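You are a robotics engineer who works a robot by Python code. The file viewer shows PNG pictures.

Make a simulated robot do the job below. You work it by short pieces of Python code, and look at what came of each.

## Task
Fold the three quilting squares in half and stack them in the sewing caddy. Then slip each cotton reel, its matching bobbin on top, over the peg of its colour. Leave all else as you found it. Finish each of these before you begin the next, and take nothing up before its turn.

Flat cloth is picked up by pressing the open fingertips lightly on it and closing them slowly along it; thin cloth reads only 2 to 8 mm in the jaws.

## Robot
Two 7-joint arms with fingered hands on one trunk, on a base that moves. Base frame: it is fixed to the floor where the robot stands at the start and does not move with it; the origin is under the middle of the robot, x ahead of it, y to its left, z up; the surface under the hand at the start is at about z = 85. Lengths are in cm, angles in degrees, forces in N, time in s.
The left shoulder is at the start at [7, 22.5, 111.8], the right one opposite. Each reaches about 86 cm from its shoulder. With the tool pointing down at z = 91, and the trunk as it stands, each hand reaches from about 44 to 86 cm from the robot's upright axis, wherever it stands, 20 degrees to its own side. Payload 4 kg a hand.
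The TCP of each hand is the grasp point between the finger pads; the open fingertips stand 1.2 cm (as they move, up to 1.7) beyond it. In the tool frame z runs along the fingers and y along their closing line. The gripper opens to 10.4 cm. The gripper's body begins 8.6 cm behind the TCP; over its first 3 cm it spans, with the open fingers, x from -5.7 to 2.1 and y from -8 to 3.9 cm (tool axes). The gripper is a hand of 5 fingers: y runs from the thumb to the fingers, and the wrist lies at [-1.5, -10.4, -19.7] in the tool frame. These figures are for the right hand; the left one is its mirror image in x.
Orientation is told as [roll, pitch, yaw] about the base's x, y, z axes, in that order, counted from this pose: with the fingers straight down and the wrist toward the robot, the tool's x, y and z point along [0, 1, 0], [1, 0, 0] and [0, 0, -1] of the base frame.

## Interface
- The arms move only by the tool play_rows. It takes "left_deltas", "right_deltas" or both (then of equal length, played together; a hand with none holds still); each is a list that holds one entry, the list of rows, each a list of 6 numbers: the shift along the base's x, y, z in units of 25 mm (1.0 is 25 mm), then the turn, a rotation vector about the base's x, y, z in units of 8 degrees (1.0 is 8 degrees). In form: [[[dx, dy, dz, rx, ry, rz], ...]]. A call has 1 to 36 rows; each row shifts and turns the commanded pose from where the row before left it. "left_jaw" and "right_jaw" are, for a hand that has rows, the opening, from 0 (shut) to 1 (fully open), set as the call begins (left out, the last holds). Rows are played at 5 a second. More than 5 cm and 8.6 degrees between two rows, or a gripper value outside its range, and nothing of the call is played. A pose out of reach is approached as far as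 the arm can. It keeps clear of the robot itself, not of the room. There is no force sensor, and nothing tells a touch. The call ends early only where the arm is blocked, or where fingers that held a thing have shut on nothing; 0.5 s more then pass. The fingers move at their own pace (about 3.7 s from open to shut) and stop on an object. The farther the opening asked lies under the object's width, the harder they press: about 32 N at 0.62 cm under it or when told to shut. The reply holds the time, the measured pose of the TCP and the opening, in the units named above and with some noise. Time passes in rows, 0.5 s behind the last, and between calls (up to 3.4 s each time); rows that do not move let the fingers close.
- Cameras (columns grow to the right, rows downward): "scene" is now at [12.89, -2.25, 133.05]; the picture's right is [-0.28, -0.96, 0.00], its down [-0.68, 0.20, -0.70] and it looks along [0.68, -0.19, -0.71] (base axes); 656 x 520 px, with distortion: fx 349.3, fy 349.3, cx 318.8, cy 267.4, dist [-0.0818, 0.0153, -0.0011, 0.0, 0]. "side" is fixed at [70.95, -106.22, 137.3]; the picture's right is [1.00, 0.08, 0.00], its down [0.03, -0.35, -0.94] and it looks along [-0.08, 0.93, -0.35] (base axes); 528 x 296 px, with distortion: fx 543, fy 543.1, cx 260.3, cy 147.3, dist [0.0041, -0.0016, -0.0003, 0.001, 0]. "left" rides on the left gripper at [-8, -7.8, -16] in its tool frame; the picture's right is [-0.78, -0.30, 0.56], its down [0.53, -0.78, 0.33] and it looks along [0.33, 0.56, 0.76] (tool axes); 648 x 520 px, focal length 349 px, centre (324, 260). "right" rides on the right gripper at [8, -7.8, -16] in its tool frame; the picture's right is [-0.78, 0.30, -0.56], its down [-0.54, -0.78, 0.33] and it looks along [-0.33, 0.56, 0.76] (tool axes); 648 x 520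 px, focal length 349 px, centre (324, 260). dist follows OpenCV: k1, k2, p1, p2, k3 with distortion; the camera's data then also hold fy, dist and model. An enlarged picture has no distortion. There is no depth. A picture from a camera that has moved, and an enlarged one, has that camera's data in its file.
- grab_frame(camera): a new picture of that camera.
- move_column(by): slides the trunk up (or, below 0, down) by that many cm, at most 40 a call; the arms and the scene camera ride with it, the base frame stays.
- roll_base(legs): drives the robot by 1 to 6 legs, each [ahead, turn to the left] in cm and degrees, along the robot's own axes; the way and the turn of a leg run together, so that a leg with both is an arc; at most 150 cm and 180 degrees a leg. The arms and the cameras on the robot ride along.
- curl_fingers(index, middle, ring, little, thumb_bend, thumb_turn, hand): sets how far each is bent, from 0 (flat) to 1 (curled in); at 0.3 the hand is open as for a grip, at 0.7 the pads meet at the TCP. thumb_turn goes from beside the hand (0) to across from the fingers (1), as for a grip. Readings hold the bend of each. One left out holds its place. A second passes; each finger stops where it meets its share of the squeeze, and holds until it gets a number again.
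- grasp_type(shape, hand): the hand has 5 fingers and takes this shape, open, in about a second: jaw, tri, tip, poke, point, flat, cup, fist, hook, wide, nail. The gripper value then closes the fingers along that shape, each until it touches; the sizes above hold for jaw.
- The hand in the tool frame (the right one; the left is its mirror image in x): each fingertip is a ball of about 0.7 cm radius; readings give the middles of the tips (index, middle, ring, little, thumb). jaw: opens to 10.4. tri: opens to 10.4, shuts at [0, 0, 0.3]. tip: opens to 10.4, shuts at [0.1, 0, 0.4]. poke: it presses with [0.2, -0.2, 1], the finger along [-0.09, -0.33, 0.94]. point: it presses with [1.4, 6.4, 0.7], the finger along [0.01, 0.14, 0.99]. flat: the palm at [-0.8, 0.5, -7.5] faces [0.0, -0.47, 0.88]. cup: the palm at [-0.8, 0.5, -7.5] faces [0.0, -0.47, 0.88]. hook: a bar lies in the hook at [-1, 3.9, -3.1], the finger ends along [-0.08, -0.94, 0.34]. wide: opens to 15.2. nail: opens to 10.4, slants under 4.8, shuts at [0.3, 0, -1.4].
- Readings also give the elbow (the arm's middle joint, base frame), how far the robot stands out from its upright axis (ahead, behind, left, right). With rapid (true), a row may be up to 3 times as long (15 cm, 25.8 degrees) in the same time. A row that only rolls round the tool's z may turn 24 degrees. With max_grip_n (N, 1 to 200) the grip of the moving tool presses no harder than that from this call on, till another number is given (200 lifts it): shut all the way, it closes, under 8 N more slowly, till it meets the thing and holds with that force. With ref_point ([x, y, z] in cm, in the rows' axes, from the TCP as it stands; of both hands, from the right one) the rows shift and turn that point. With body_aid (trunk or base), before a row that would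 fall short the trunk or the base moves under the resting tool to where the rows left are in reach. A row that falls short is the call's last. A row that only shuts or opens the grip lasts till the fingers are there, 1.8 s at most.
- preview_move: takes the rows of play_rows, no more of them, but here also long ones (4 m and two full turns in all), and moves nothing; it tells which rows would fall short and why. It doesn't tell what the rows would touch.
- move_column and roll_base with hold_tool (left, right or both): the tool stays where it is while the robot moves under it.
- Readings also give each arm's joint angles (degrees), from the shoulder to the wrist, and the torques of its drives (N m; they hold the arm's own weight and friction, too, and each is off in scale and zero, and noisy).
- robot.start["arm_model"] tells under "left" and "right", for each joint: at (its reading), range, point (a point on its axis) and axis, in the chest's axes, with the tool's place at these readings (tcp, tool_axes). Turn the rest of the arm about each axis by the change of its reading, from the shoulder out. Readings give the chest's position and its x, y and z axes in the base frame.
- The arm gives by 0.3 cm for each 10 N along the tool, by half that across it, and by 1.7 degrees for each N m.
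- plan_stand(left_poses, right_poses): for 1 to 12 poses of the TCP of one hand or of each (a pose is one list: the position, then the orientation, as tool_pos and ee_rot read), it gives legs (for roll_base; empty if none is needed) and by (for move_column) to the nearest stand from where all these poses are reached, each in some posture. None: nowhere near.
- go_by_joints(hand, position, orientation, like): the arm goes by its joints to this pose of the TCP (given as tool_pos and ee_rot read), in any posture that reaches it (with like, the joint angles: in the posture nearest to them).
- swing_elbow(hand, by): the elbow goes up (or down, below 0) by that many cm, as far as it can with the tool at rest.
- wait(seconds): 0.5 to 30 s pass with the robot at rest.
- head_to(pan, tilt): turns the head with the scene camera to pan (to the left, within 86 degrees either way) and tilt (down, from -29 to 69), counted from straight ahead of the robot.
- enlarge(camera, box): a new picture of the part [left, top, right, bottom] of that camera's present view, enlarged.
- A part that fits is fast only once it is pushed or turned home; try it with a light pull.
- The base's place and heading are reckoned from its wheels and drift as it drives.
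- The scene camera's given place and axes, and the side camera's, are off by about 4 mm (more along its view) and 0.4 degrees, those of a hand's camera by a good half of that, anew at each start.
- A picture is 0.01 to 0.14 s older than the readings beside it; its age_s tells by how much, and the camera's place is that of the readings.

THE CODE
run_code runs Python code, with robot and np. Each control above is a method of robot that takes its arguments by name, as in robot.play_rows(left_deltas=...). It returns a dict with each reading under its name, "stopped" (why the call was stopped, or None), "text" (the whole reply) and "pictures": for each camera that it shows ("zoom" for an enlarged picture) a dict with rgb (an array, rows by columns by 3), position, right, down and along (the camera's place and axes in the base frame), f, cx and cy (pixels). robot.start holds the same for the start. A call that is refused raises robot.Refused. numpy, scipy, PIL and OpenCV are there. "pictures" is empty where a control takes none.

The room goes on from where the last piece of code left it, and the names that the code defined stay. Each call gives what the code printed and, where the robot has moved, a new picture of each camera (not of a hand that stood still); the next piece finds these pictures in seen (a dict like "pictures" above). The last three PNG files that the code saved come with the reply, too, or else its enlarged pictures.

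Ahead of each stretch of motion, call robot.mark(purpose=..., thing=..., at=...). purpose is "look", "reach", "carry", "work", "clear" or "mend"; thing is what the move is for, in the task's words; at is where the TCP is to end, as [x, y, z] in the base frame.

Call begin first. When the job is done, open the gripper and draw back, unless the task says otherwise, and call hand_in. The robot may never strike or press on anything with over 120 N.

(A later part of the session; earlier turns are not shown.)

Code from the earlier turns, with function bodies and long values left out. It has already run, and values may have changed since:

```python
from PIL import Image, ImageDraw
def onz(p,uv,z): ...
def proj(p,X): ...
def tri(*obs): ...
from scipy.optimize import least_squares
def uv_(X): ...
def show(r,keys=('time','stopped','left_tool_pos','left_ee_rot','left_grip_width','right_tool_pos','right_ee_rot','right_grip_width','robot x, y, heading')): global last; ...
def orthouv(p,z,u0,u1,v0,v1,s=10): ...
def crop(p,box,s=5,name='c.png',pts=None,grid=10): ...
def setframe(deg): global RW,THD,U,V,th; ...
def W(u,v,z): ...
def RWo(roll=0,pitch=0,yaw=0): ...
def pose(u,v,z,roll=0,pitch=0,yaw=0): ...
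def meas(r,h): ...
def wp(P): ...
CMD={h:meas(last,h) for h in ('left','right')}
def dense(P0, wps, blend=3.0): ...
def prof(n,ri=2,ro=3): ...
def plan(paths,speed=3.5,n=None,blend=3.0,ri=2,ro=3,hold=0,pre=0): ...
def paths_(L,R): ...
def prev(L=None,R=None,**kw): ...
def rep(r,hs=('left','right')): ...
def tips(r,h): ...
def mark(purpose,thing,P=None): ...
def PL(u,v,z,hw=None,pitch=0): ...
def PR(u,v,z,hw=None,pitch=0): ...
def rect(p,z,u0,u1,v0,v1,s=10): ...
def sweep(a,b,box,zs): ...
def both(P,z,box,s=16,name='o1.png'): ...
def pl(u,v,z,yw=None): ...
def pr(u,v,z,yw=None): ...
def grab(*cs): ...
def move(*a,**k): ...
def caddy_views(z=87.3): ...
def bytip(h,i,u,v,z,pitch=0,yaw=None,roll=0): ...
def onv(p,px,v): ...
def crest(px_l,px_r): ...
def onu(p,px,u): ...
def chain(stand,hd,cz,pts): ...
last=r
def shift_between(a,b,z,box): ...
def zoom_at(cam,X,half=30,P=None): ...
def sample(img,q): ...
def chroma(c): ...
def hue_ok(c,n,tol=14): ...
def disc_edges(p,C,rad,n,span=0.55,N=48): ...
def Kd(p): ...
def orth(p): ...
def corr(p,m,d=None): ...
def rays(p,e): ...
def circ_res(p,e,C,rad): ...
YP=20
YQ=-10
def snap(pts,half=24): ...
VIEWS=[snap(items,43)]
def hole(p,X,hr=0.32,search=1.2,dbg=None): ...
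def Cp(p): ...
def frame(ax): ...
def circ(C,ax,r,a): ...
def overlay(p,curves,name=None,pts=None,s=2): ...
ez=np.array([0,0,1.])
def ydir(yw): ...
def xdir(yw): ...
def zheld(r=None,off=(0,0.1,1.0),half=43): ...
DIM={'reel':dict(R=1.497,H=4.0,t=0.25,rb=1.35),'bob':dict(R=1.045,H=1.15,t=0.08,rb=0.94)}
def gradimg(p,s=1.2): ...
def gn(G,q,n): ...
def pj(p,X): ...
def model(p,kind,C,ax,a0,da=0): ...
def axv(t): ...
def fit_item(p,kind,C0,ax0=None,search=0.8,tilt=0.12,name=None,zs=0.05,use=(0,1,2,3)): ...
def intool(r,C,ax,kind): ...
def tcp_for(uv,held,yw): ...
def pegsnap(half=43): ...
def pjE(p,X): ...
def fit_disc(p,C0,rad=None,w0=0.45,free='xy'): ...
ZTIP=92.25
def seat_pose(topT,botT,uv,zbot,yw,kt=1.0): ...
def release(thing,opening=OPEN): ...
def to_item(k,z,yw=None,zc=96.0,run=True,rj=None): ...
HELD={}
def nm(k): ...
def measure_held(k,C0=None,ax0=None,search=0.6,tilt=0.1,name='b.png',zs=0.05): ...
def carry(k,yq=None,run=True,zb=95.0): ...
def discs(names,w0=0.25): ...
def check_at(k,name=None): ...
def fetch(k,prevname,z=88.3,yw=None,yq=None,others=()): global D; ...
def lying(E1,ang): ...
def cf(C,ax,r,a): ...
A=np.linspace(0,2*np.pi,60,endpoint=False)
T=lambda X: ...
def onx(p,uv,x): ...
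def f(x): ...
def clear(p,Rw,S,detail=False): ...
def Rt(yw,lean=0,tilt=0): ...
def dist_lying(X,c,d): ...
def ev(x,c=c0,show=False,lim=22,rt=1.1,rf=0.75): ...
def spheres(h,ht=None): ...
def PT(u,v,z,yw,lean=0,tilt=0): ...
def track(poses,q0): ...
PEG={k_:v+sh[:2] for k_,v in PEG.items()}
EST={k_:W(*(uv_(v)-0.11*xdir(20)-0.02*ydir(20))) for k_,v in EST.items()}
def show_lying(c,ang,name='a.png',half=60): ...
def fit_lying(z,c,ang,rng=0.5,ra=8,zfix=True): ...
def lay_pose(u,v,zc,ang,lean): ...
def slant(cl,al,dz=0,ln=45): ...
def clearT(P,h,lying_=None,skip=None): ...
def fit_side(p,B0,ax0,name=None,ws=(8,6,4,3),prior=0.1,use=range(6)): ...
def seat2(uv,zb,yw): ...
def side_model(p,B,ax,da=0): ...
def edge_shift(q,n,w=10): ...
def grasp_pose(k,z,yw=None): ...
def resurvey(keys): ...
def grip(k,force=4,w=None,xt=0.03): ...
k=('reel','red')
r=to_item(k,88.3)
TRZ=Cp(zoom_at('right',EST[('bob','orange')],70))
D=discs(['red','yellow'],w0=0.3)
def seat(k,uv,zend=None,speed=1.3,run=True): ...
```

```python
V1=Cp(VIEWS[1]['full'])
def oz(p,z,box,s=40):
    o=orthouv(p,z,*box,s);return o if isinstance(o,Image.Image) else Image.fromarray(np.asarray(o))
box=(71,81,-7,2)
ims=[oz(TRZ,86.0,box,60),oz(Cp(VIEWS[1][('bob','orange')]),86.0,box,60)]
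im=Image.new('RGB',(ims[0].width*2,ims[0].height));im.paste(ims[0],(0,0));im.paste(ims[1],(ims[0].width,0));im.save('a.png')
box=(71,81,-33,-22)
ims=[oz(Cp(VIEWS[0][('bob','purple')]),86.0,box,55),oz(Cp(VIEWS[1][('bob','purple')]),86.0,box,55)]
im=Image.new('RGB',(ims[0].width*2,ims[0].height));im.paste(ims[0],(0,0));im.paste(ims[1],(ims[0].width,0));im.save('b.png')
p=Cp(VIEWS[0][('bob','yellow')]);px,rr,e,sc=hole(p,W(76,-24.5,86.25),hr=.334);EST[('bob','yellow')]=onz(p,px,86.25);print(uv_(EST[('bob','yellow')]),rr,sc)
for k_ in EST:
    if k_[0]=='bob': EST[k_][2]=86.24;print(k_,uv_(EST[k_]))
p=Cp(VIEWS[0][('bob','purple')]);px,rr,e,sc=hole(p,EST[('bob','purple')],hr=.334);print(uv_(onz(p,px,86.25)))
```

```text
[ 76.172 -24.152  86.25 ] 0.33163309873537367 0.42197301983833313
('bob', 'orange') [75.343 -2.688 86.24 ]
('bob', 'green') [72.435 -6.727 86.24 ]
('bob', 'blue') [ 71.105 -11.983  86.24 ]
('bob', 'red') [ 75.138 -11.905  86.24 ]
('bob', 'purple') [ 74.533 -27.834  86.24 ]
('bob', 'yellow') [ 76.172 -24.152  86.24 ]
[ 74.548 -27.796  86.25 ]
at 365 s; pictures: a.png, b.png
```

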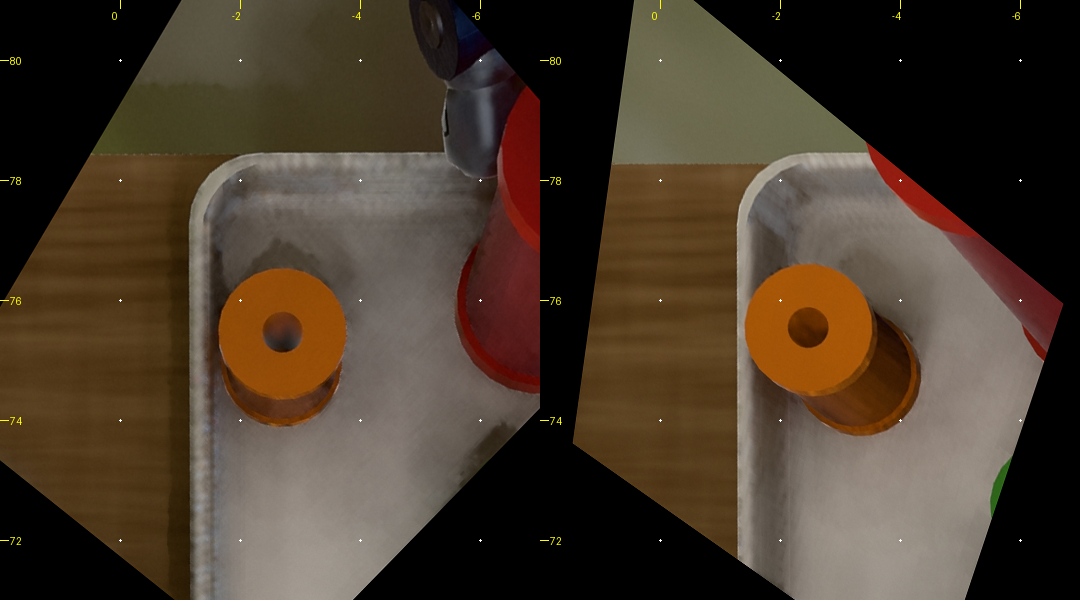

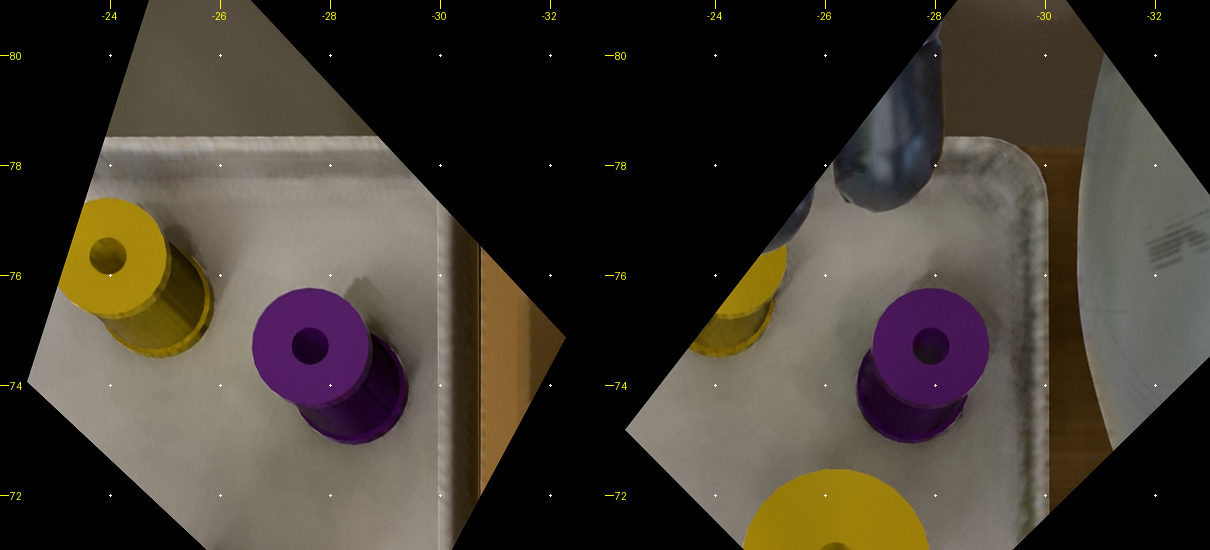

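```python
ZB_=86.33
def tipclear(k,yw,h,ox=0.06,oy=0.1,left=None):
    c=uv_(EST[k]);g=c-oy*ydir(yw)-ox*xdir(yw);out=[]
    T_=[g+h*ydir(yw)+.9*xdir(yw),g+h*ydir(yw)-.9*xdir(yw),g-(h+.05)*ydir(yw)]
    rim=min(min(78.2-t[0],-1.47-t[1],t[1]+29.77)-.7 for t in T_)
    own=[float(round(np.hypot(*(t-c)[:2])-1.75,2)) for t in T_]
    oth=min([np.hypot(*(t-uv_(EST[('bob',n)]))[:2])-1.75 for t in T_ for n in left if n!=k[1]]+[9])
    return round(rim,2),own,round(oth,2)
order=['green','blue','red','orange','purple','yellow']
for i,(n,cf_) in enumerate(zip(order,[(12,2.56),(52,2.3),(0,2.1),(-15,2.05,.15,0.0),(8,2.25),(92,2.2)])): print(n,cf_,tipclear(('bob',n),*cf_,left=order[i:]))
def grasp_pose(k,z,yw=None):
    yw=YP if yw is None else yw;ox,oy=OXY.get(k[1],(0.06,0.08));g=uv_(EST[k])-oy*ydir(yw)-ox*xdir(yw);return pr(g[0],g[1],z,yw)
OXY={}
def to_item(k,z,yw=None,zc=96.0,run=True,rj=None):
    c=wp(CMD['right']);G=grasp_pose(k,z,yw);g=wp(G)
    path=[(W(c[0],c[1],zc+1),RWo(0,0,c[5])),pr(g[0],g[1],zc-0.5,g[5]),G];kw=dict(blend=4.5,speed=3.8,ri=3,ro=8)
    if not run: return prev(R=path,**kw)
    mark('reach',nm(k),G);return move(R=path,rj=rj,**kw)
k=('bob','green')
if 'every row is in reach' in to_item(k,ZB_,12,run=False)['text']:
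    release('red cotton reel',3.6/10.4);r=to_item(k,ZB_,12);print(r['right_fingertips'],tips(r,'right')[:,2]);print(check_at(k,'a.png'))
```

```text
green (12, 2.56) (np.float64(2.46), [0.85, 0.89, 0.96], np.float64(1.04))
blue (52, 2.3) (np.float64(4.28), [0.6, 0.65, 0.7], np.float64(0.45))
red (0, 2.1) (np.float64(0.36), [0.42, 0.47, 0.5], np.float64(6.82))
orange (-15, 2.05, 0.15, 0.0) (np.float64(-0.02), [0.43, 0.55, 0.36], 9)
purple (8, 2.25) (np.float64(0.58), [0.56, 0.6, 0.65], np.float64(0.83))
yellow (92, 2.2) (np.float64(0.44), [0.51, 0.56, 0.6], 9)
28 rows: every row is in reach
right fingertips at the last pose, as now bent (base frame): [[73.6, 7.8, 86.0], [74.4, 6.2, 86.0], [72.8, 3.8, 92.5], [73.2, 2.7, 93.0], [70.5, 5.6, 86.1]]
t 367.1 stopped None
  right at [ 66.971 -77.106  89.57    2.7    -1.9   -20.1  ] err [-0.03   0.017  0.073] w 3.48 q [ 115.  145. -103.  103.   49.  -64.   40.]
t 373.2 stopped None
  right at [72.36  -6.753 86.58   0.2    0.1   11.9  ] err [-0.01   0.049  0.25 ] w 3.48 q [  90.   35. -114.   54.   66.  -57.   78.]
[[0.89, 2.38, 0.43], [-0.94, 2.54, 0.4], [-2.54, -0.71, -5.53], [-3.59, -0.83, -6.13], [-0.04, -2.64, 0.27]] [86.149 86.172 92.102 92.699 86.314]
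 before grip [72.334 -6.681 86.38 ] moved [-0.102  0.046  0.14 ] 128 0.44 tool [ 0.075 -0.01   0.201]
True
at 373 s; pictures: scene, right, side, a.png
```

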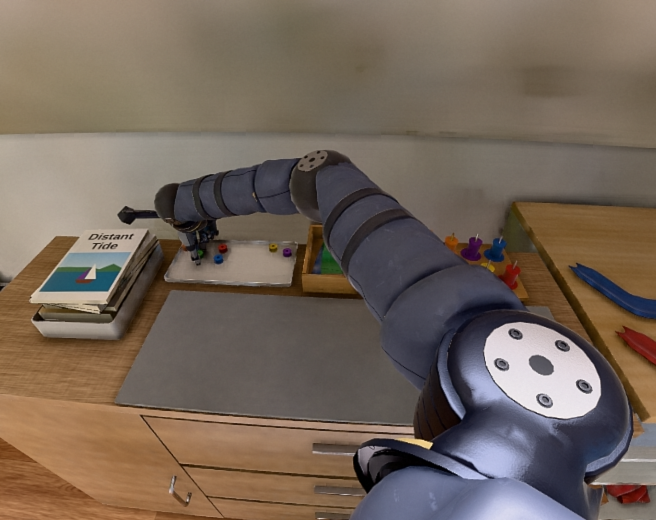

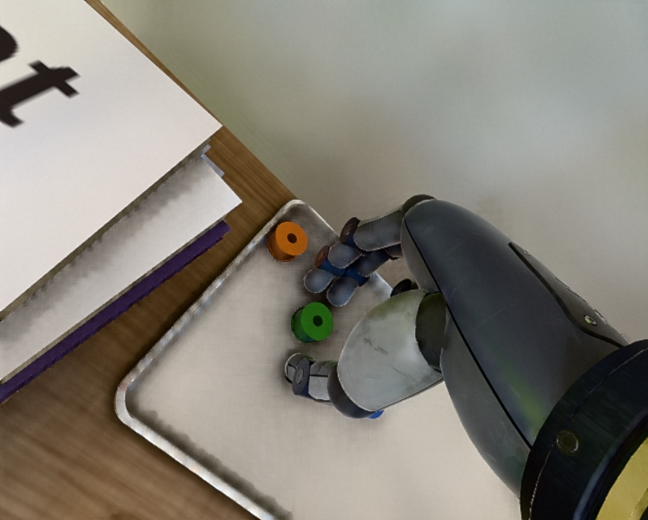

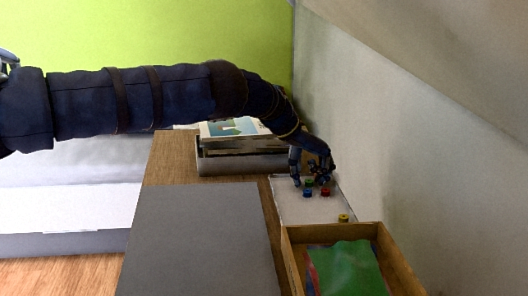

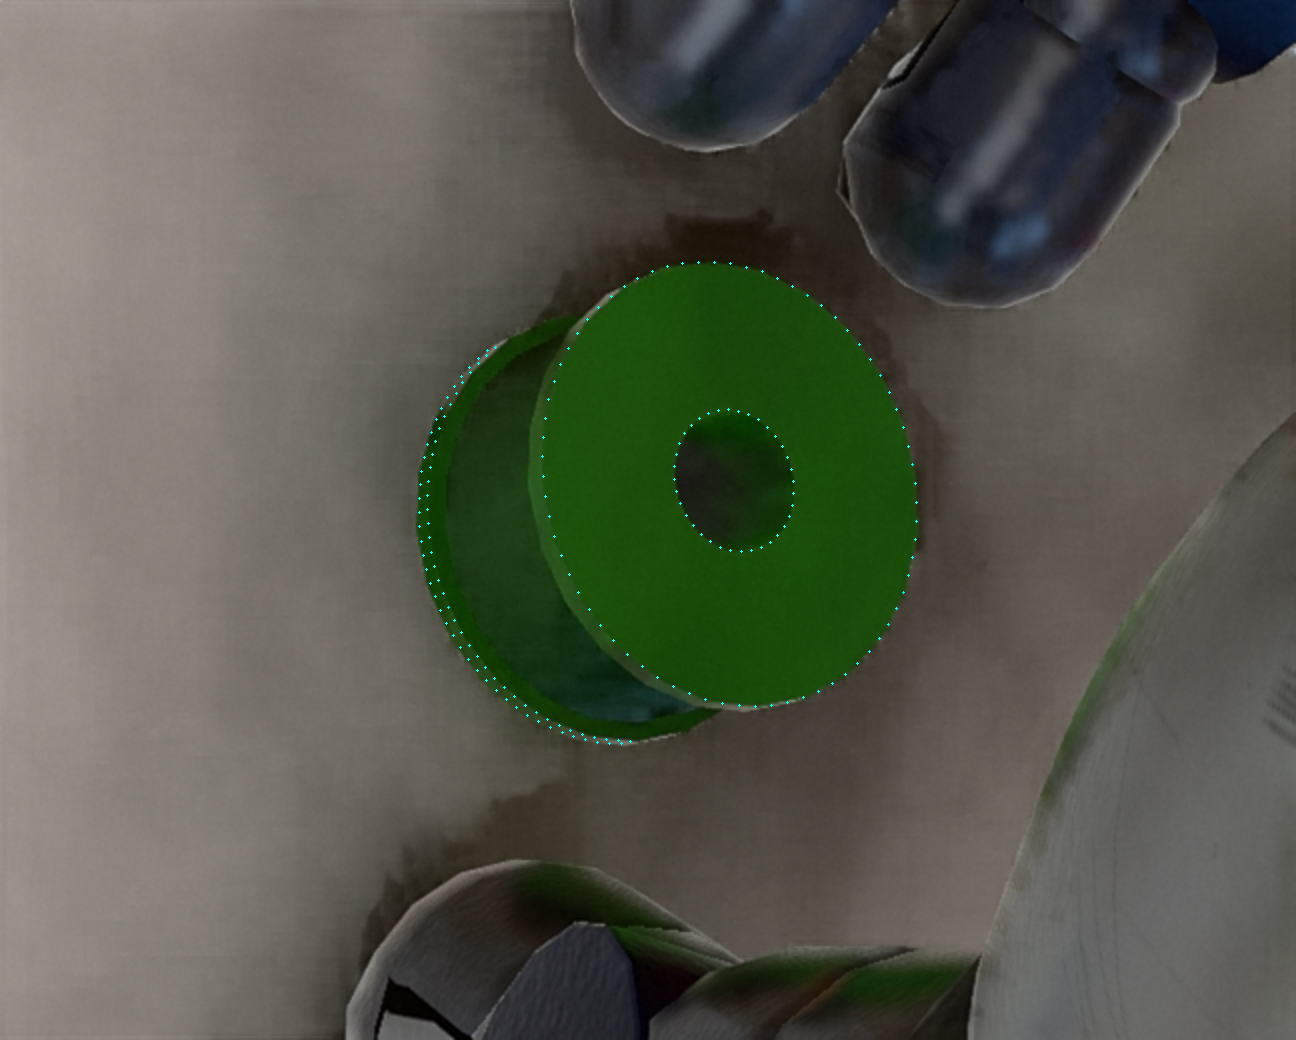

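```python
def fit_dims(p,C0,zfix):
    G=gradimg(p,1.0);d=p['position']-C0;e1,e2,_=frame(ez);a0=np.arctan2(d@e2,d@e1);full=np.linspace(0,2*np.pi,96,endpoint=False);near=a0+np.radians(np.linspace(-65,65,40))
    def mm(y,da=0):
        C=np.r_[y[:2],zfix];return pj(p,np.vstack([circ(C,ez,y[5],full[::2]+da),circ(C,ez,y[2],full+da),circ(C-y[3]*ez,ez,y[2],near+da),circ(C-y[4]*ez,ez,y[2],near+da)]))
    x=np.r_[onz(p,proj(p,C0),zfix)[:2],1.05,1.18,.11,.334]
    for w in (3,2.5,2.5):
        q=mm(x);t=mm(x,1e-3)-q;t/=np.linalg.norm(t,axis=1)[:,None];n=np.c_[t[:,1],-t[:,0]];ts=np.arange(-w,w+.01,.2);g=gn(G,q[None]+ts[:,None,None]*n[None],n[None]);j=g.argmax(0);ok=(j>0)&(j<len(ts)-1);E=q+ts[j][:,None]*n
        x=least_squares(lambda y:((mm(y)-E)*n).sum(1)[ok],x,loss='cauchy',f_scale=.7).x
    return x[2:]
zb=Cp(zoom_at('right',EST[k]-.5*ez,44));print(fit_dims(zb,EST[k],86.28))
print(fit_dims(Cp(VIEWS[1][('bob','blue')]),EST[('bob','blue')]+.05*ez,86.28),fit_dims(Cp(VIEWS[0][('bob','yellow')]),EST[('bob','yellow')],86.28))
for n in ('orange',):
    ob=[]
    for p in (Cp(VIEWS[1][('bob',n)]),TRZ,Cp(zoom_at('right',EST[('bob',n)],44))): ob.append((p,hole(p,EST[('bob',n)],hr=.334,search=.5)[0]))
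    X,e=tri(*ob);print(uv_(X),e)
```

```text
[1.047 1.201 0.129 0.33 ]
[1.047 1.197 0.13  0.331] [1.048 1.199 0.125 0.33 ]
[75.326 -2.685 86.279] [0.02, 0.01, 0.03]
at 373 s; pictures: 652_zoom.png, 654_zoom.png
```

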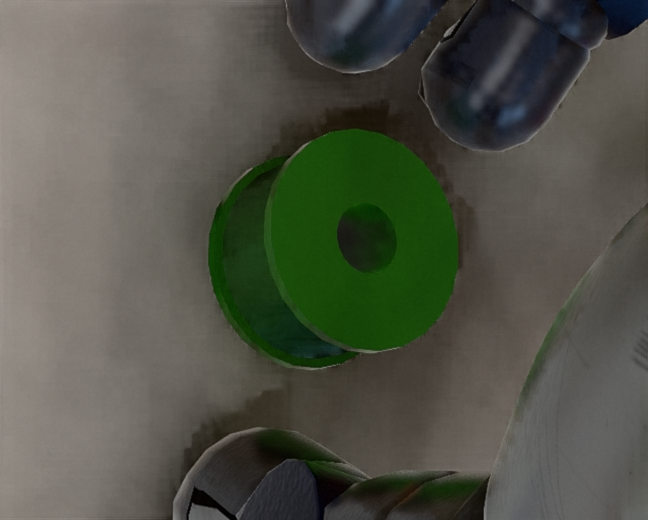

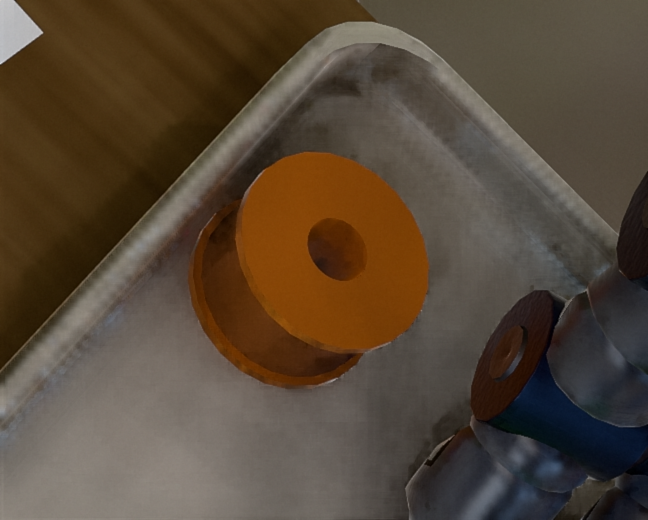

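```python
DIM['bob']=dict(R=1.047,H=1.2,t=0.125,rb=0.94);ZB_=86.6
for k_ in EST:
    if k_[0]=='bob': EST[k_][2]=86.28
EST[k]=onz(zb,hole(zb,EST[k],hr=.33,search=.5)[0],86.28);print(uv_(EST[k]))
def grip(k,force=3.5,w=None,xt=0.06,z=None):
    w=w or (1.9 if k[0]=='reel' else 1.25);pp,R=meas(last,'right');t=R.T@(EST[k]-pp);dx=t[0]-xt
    P=CMD['right'] if abs(dx)<0.1 else (CMD['right'][0]+R[:,0]*dx*0.8,CMD['right'][1])
    if z is not None: P=(np.r_[P[0][:2],z],P[1])
    r=move(R=P,rj=w/10.4,grip=force,n=1,hold=4);print(r['right_fingertips']);return measure_held(k,EST[k],name='a.png',zs=0.03)
C,ax,n=grip(k,z=ZB_)
```

```text
[72.387 -6.721 86.28 ]
t 374.5 stopped stopped in row 5 (right hand): the held thing left the tool; the commanded pose is now the measured one
  right at [72.353 -6.844 86.67   0.1    0.2   11.9  ] err [-0.016 -0.041  0.07 ] w 2.08 q [  90.   36. -114.   55.   66.  -57.   78.]
time: 374.5
left_tool_pos: [3.5, 8.29, 103.98]
left_ee_rot: [0.1, 0.0, 68.6]
left_grip_width: 1.4
left_shape: tri
left_bend: [0.65, 0.65, 0.95, 0.96, 0.65, 1.0]
left_fingertips: [[-0.94, 1.42, 0.39], [0.94, 1.44, 0.32], [2.5, -0.67, -5.53], [3.55, -0.81, -6.18], [0.04, -1.44, 0.32]]
left_joint angles: [76.3, 65.1, -60.0, 132.6, 63.3, -91.7, 63.8]
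left_joint torques: [10.93, 1.3, 6.13, -1.05, -0.71, 0.24, 0.07]
left_elbow: [-31.3, -2.4, 114.5]
right_tool_pos: [72.4, 6.33, 86.67]
right_ee_rot: [0.1, 0.2, 22.3]
right_grip_width: 2.08
right_shape: tri
right_bend: [0.64, 0.64, 0.96, 0.97, 0.62, 1.0]
right_fingertips: [[0.88, 1.5, 0.4], [-0.91, 1.68, 0.3], [-2.5, -0.74, -5.67], [-3.63, -0.8, -6.32], [0.0, -1.54, 0.21]]
right_joint angles: [89.7, 35.5, -113.7, 54.7, 65.7, -57.0, 78.3]
right_joint torques: [13.39, -0.35, 5.93, -0.63, -0.46, 0.17, -0.11]
right_elbow: [57.8, -28.0, 116.3]
right joints allow a turn about the tool's z of: [40.0, -80.0]
trunk travel left (down, up): [-66.7, 27.3]
robot x, y, heading: [7.01, -43.59, 66.1]
stands out: [77.0, 27.0, 59.0, 48.0]
chest position: [6.98, -43.64, 117.23]
chest axes: [[0.4047, 0.9144, -0.0001], [-0.9144, 0.4047, 0.0], [0.0, 0.0001, 1.0]]
head pan, tilt: [-52.0, 42.1]
stopped in row 5 (right hand): the held thing left the tool; the commanded pose is now the measured one
[[0.88, 1.5, 0.4], [-0.91, 1.68, 0.3], [-2.5, -0.74, -5.67], [-3.63, -0.8, -6.32], [0.0, -1.54, 0.21]]
 held green bobbin top [72.421 -6.82  86.323] bottom [72.4   -6.839 85.124] tilt [0.97 0.93] inl 125 0.28 tool [0.009 0.072 0.346] [-0.008  0.052  1.546]
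at 375 s; pictures: scene, right, side, a.png
```

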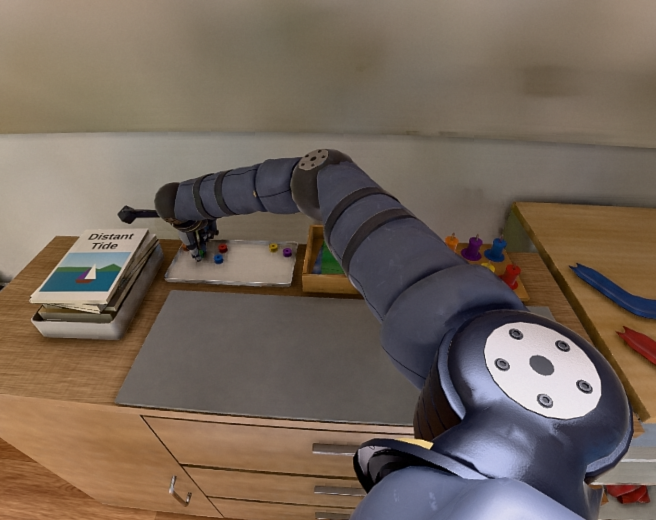

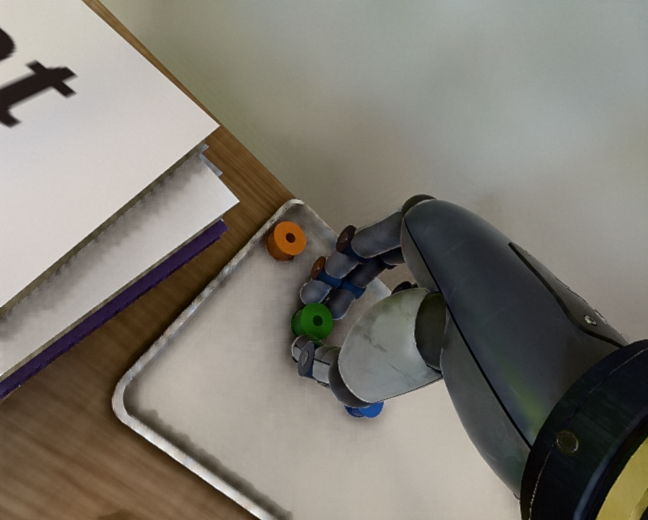

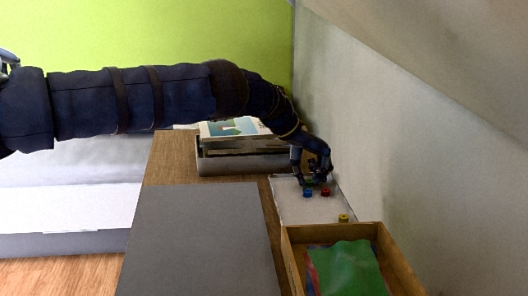

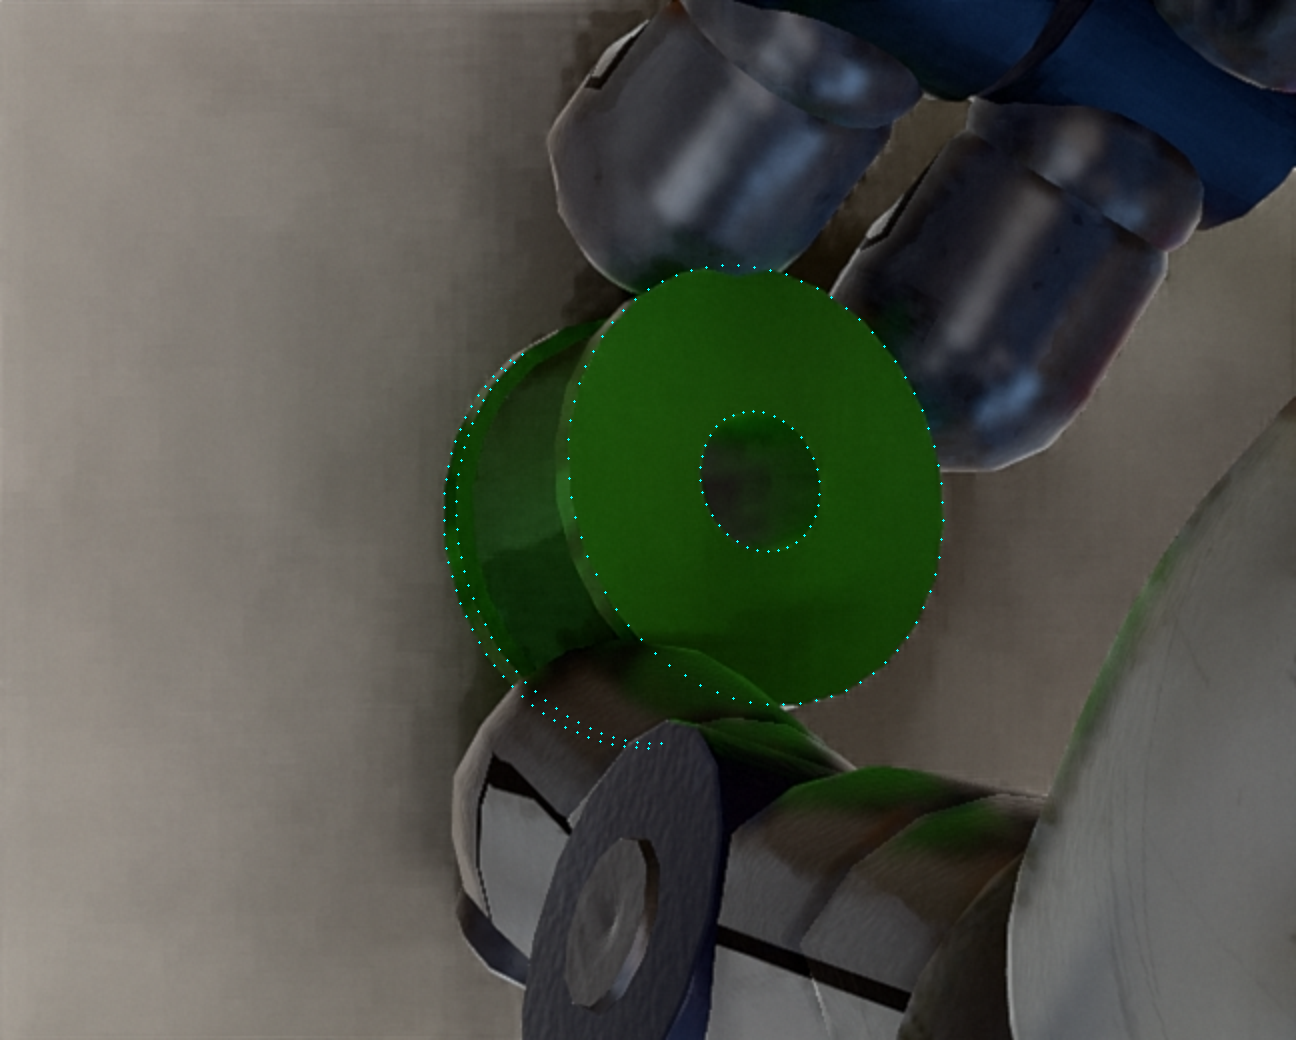

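```python
PF=grab('side','scene','right')
a=zoom_at('side',EST[k]+.5*ez,24,PF);b=zoom_at('scene',EST[k],43,PF)
Image.fromarray(a['rgb']).crop((134,48,394,248)).resize((1300,1000),Image.BICUBIC).save('a.png')
Image.fromarray(b['rgb']).crop((228,170,428,340)).resize((1200,1020),Image.BICUBIC).save('b.png')
pp,R=meas(last,'right');z=Cp(zoom_at('right',EST[k],50,PF));cur=[]
for t in np.array(last['right_fingertips'])[[0,1,4]]:
    X=pp+R@t;w=X-z['position'];w/=np.linalg.norm(w);cur.append(circ(X,w,.7,A))
overlay(z,cur,'c.png');print(last['right_joint torques'])
```

```text
[13.39, -0.35, 5.93, -0.63, -0.46, 0.17, -0.11]
at 375 s; pictures: a.png, b.png, c.png
```

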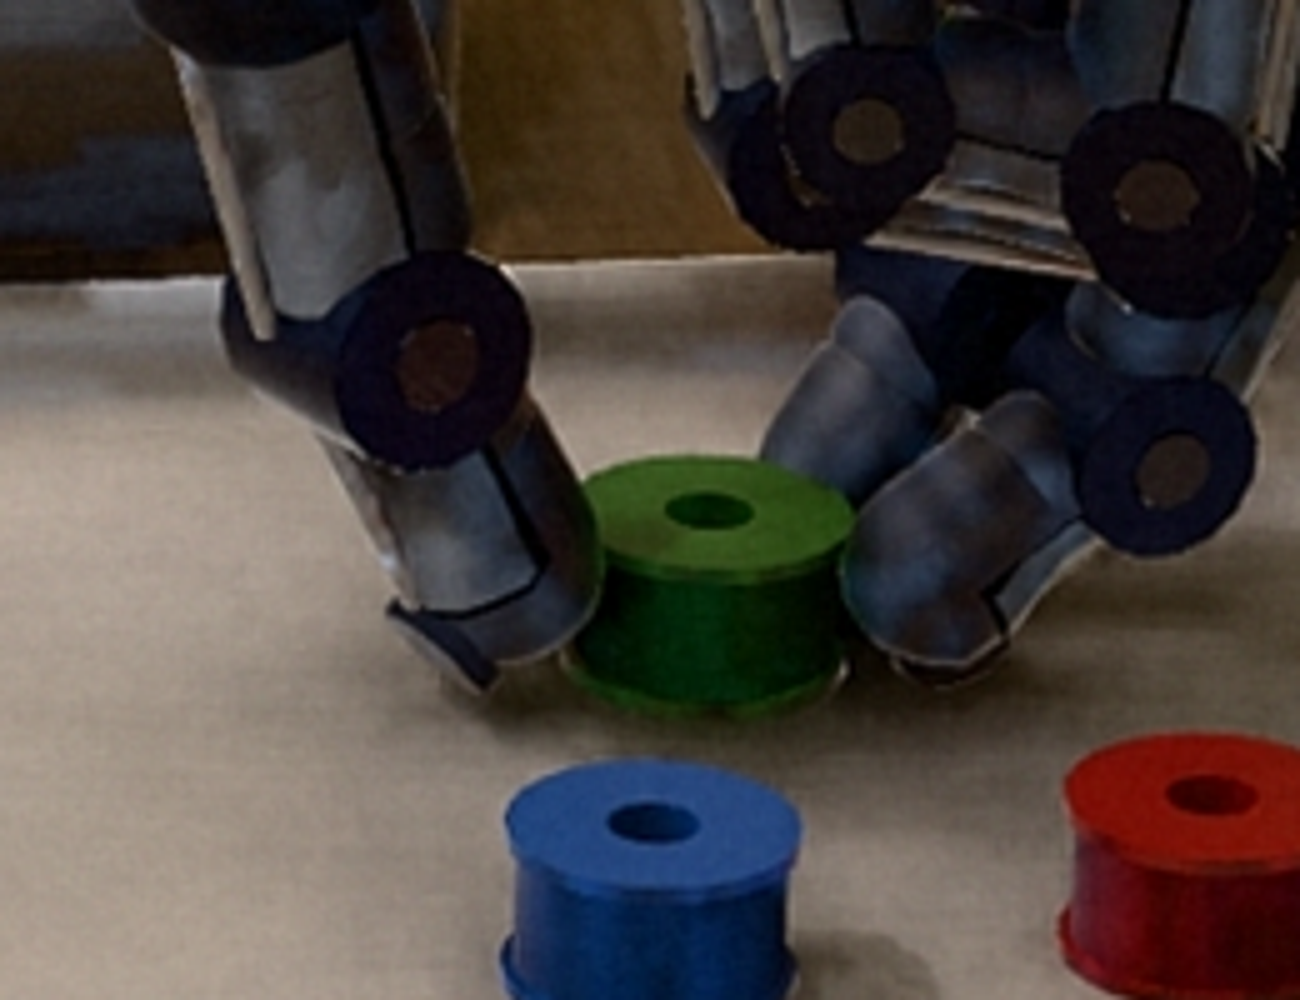

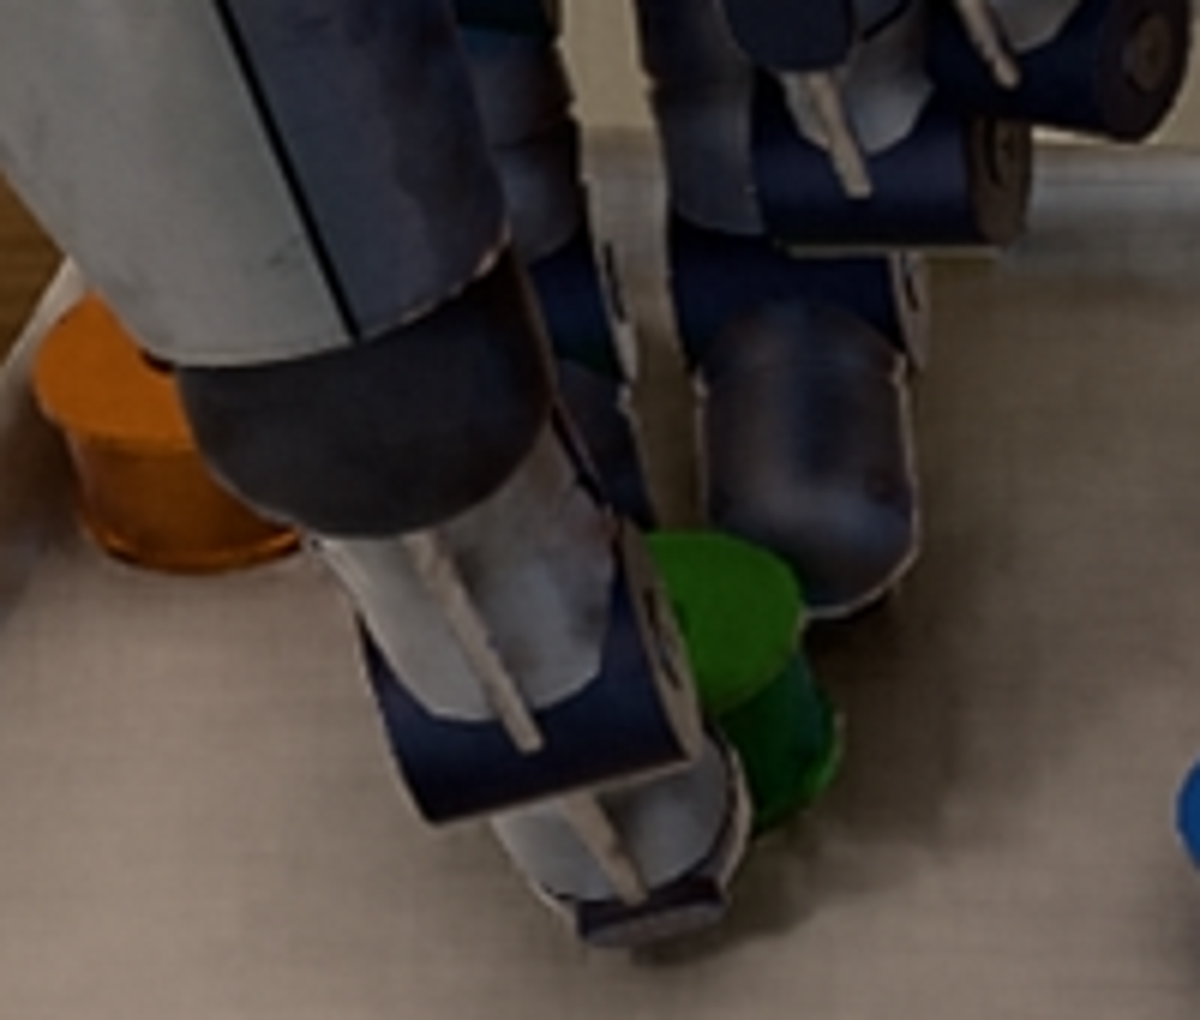

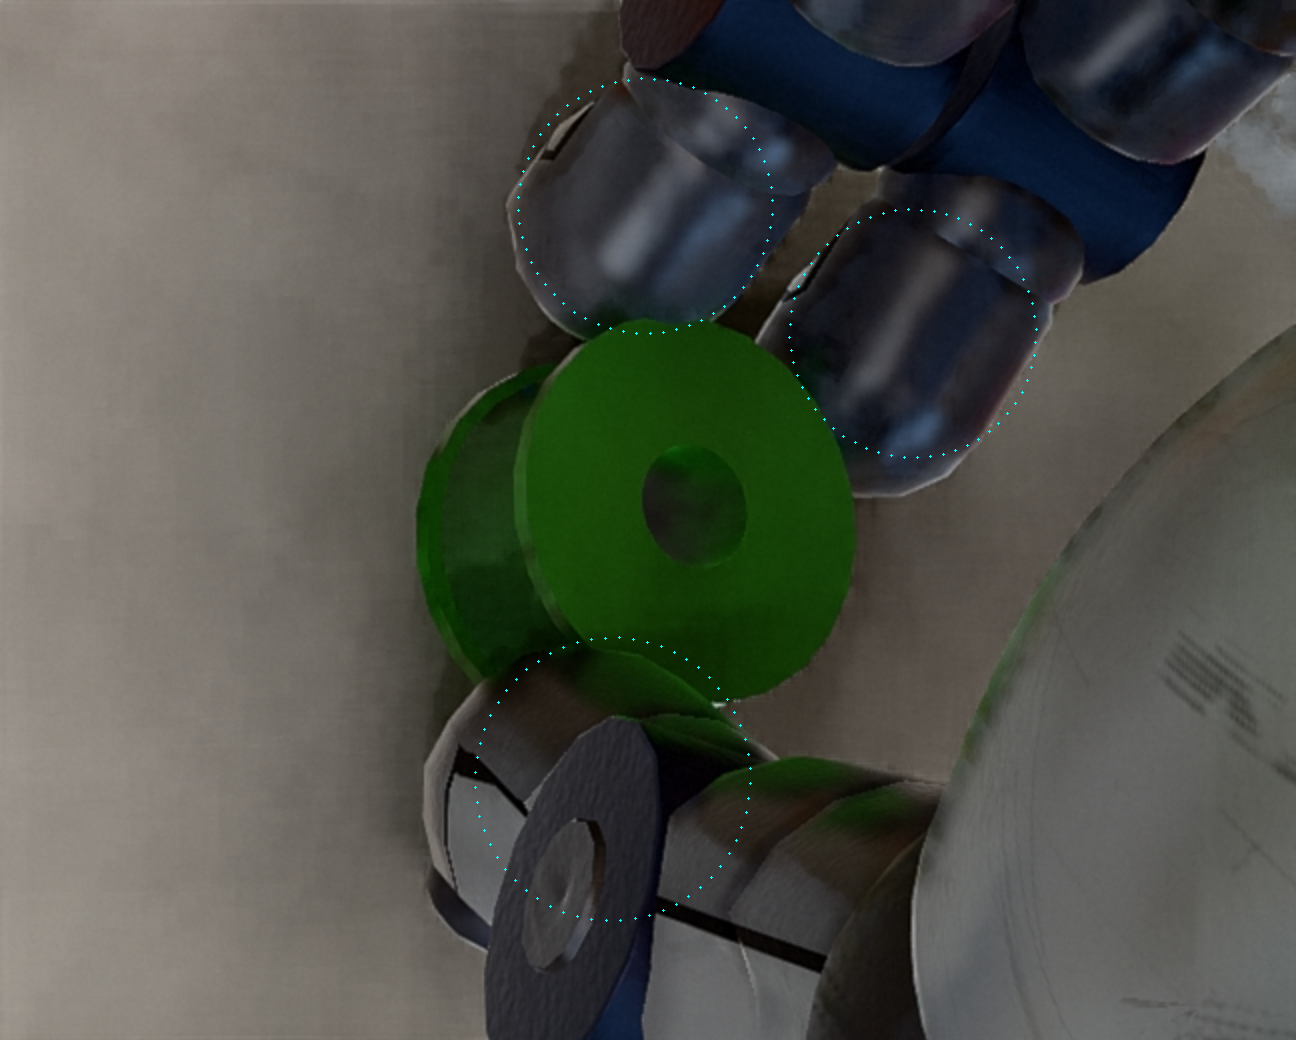

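```python
HELD['yq']=YQ
mark('carry','green bobbin',seat_pose(HELD['top'],HELD['bot'],PEG['green'],90.17,YQ))
P0=CMD['right'];r=move(R=(P0[0]+np.array([0,0,3.]),P0[1]),rj=1.25/10.4,grip=3.5,speed=1.0,ri=3,ro=1,pre=1);print(r['right_fingertips'])
measure_held(k,zs=0.15)
a=zoom_at('side',CMD['right'][0],24);Image.fromarray(a['rgb']).crop((134,68,394,268)).resize((1040,800),Image.BICUBIC).save('a.png')
```

```text
t 376.4 stopped None
  right at [72.326 -6.879 89.66   0.1    0.2   11.9  ] err [-0.027 -0.036 -0.01 ] w 1.73 q [  92.   37. -112.   57.   66.  -60.   77.]
[[0.85, 1.53, 0.42], [-0.89, 1.42, 0.34], [-2.5, -0.64, -6.13], [-3.73, -0.72, -6.58], [-0.02, -1.52, 0.26]]
 held green bobbin top [72.399 -6.838 89.249] bottom [72.366 -6.883 88.051] tilt [1.58 2.15] inl 132 0.32 tool [0.025 0.081 0.41 ] [-0.015  0.044  1.609]
at 376 s; pictures: scene, right, side, b.png, a.png
```

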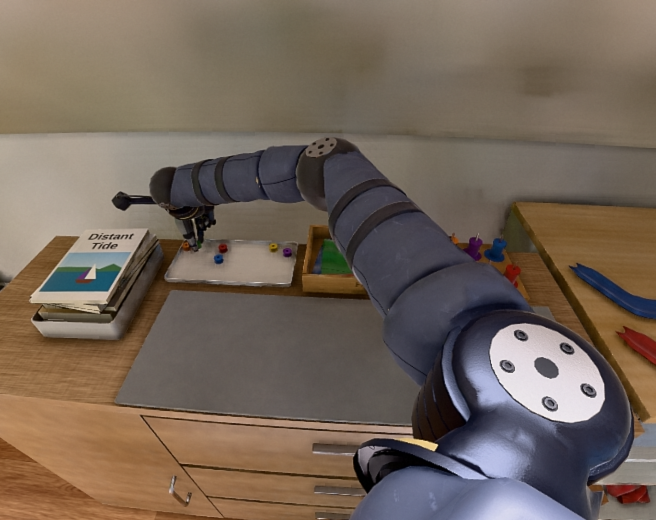

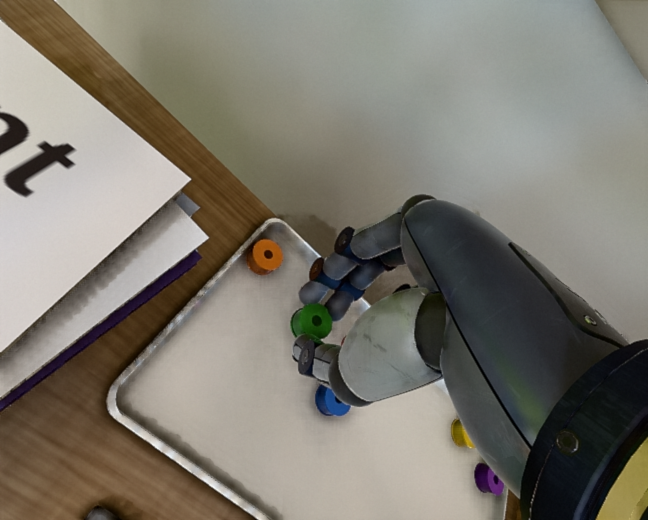

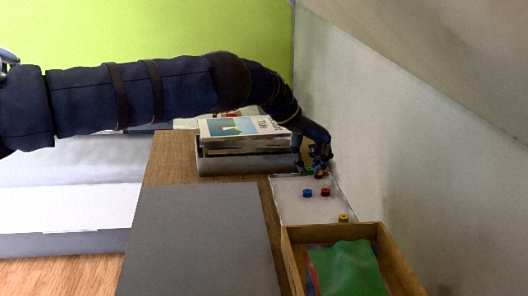

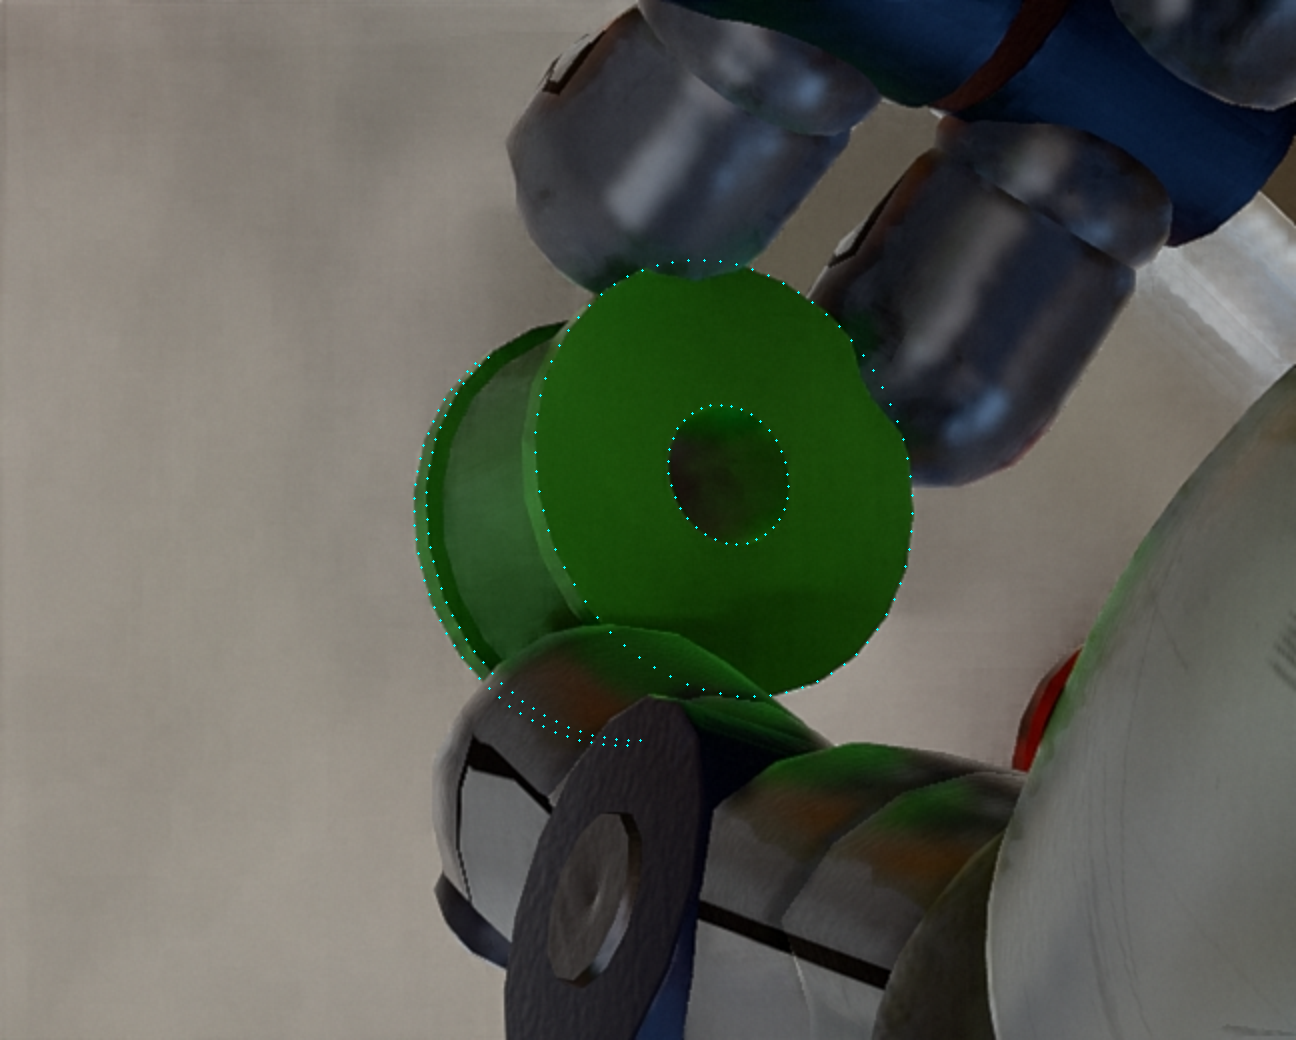

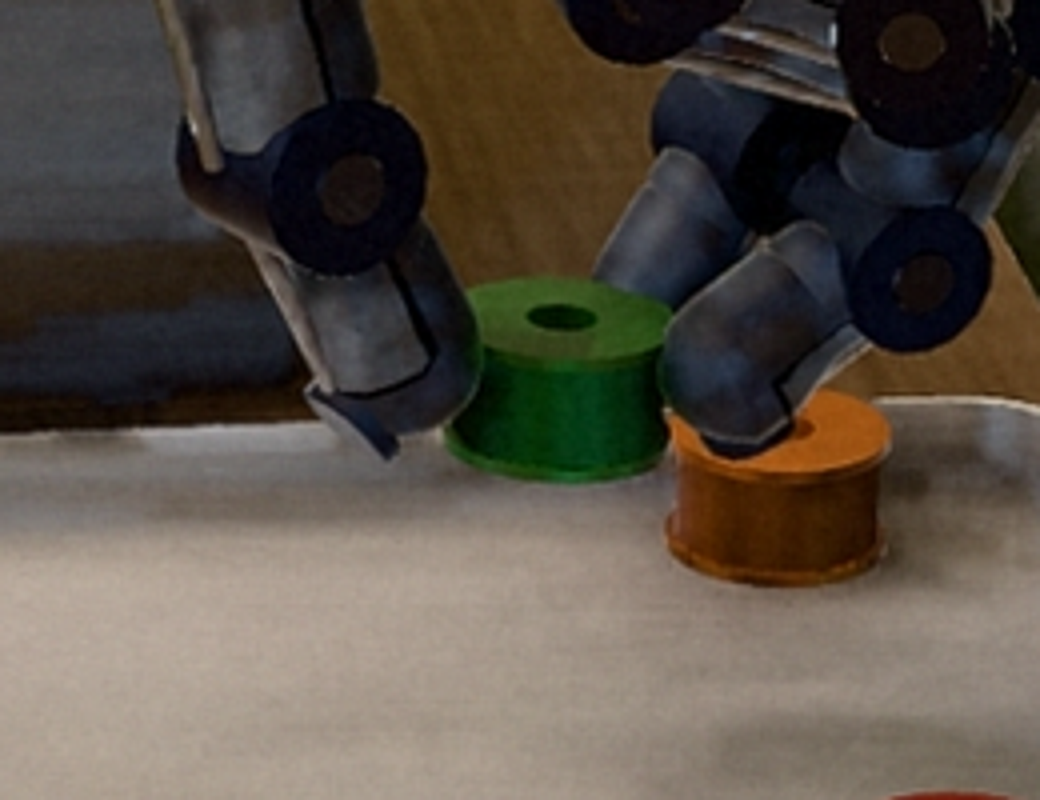

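```python
def carry(k,yq=None,run=True,zb=95.0,ri=3):
    yq=YQ if yq is None else yq;c=wp(CMD['right']);Hh=seat_pose(HELD['top'],HELD['bot'],PEG[k[1]],ZTIP+0.9,yq);up=seat_pose(HELD['top'],HELD['bot'],PEG[k[1]],zb+0.8,yq)
    path=[pr(c[0],c[1],up[0][2]-1,c[5]),up,Hh];kw=dict(blend=4.5,speed=3.6,ri=ri,ro=6)
    if not run: return prev(R=path,**kw)
    mark('carry',nm(k),seat_pose(HELD['top'],HELD['bot'],PEG[k[1]],90.2,yq));HELD['yq']=yq
    r=move(R=path,**kw);print(r['right_fingertips']);return r
if 'every row is in reach' in carry(k,run=False)['text']:
    carry(k);measure_held(k,zs=0.1);D=discs(['green','orange'])
```

```text
23 rows: every row is in reach
right fingertips at the last pose, as now bent (base frame): [[79.2, -52.0, 94.5], [79.1, -53.8, 94.5], [76.9, -55.6, 100.8], [76.8, -56.9, 101.3], [76.2, -52.9, 94.6]]
t 381.4 stopped None
  right at [ 66.875 -66.108  94.77    1.9    -1.8   -10.2  ] err [-0.003 -0.066  0.013] w 1.57 q [ 114.  138. -100.  116.   51.  -74.   46.]
[[0.85, 1.53, 0.42], [-0.89, 1.42, 0.34], [-2.5, -0.64, -6.13], [-3.56, -0.66, -6.66], [0.02, -1.53, 0.31]]
 held green bobbin top [ 66.958 -66.109  94.331] bottom [ 67.018 -66.106  93.132] tilt [-2.88 -0.11] inl 123 0.25 tool [-0.     0.068  0.442] [-0.027  0.089  1.641]
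 disc green 109 [ 66.959 -66.016] [-0.017  0.004]
 disc orange 115 [ 76.163 -66.046] [-0.029  0.003]
at 381 s; pictures: scene, right, side, b.png
```

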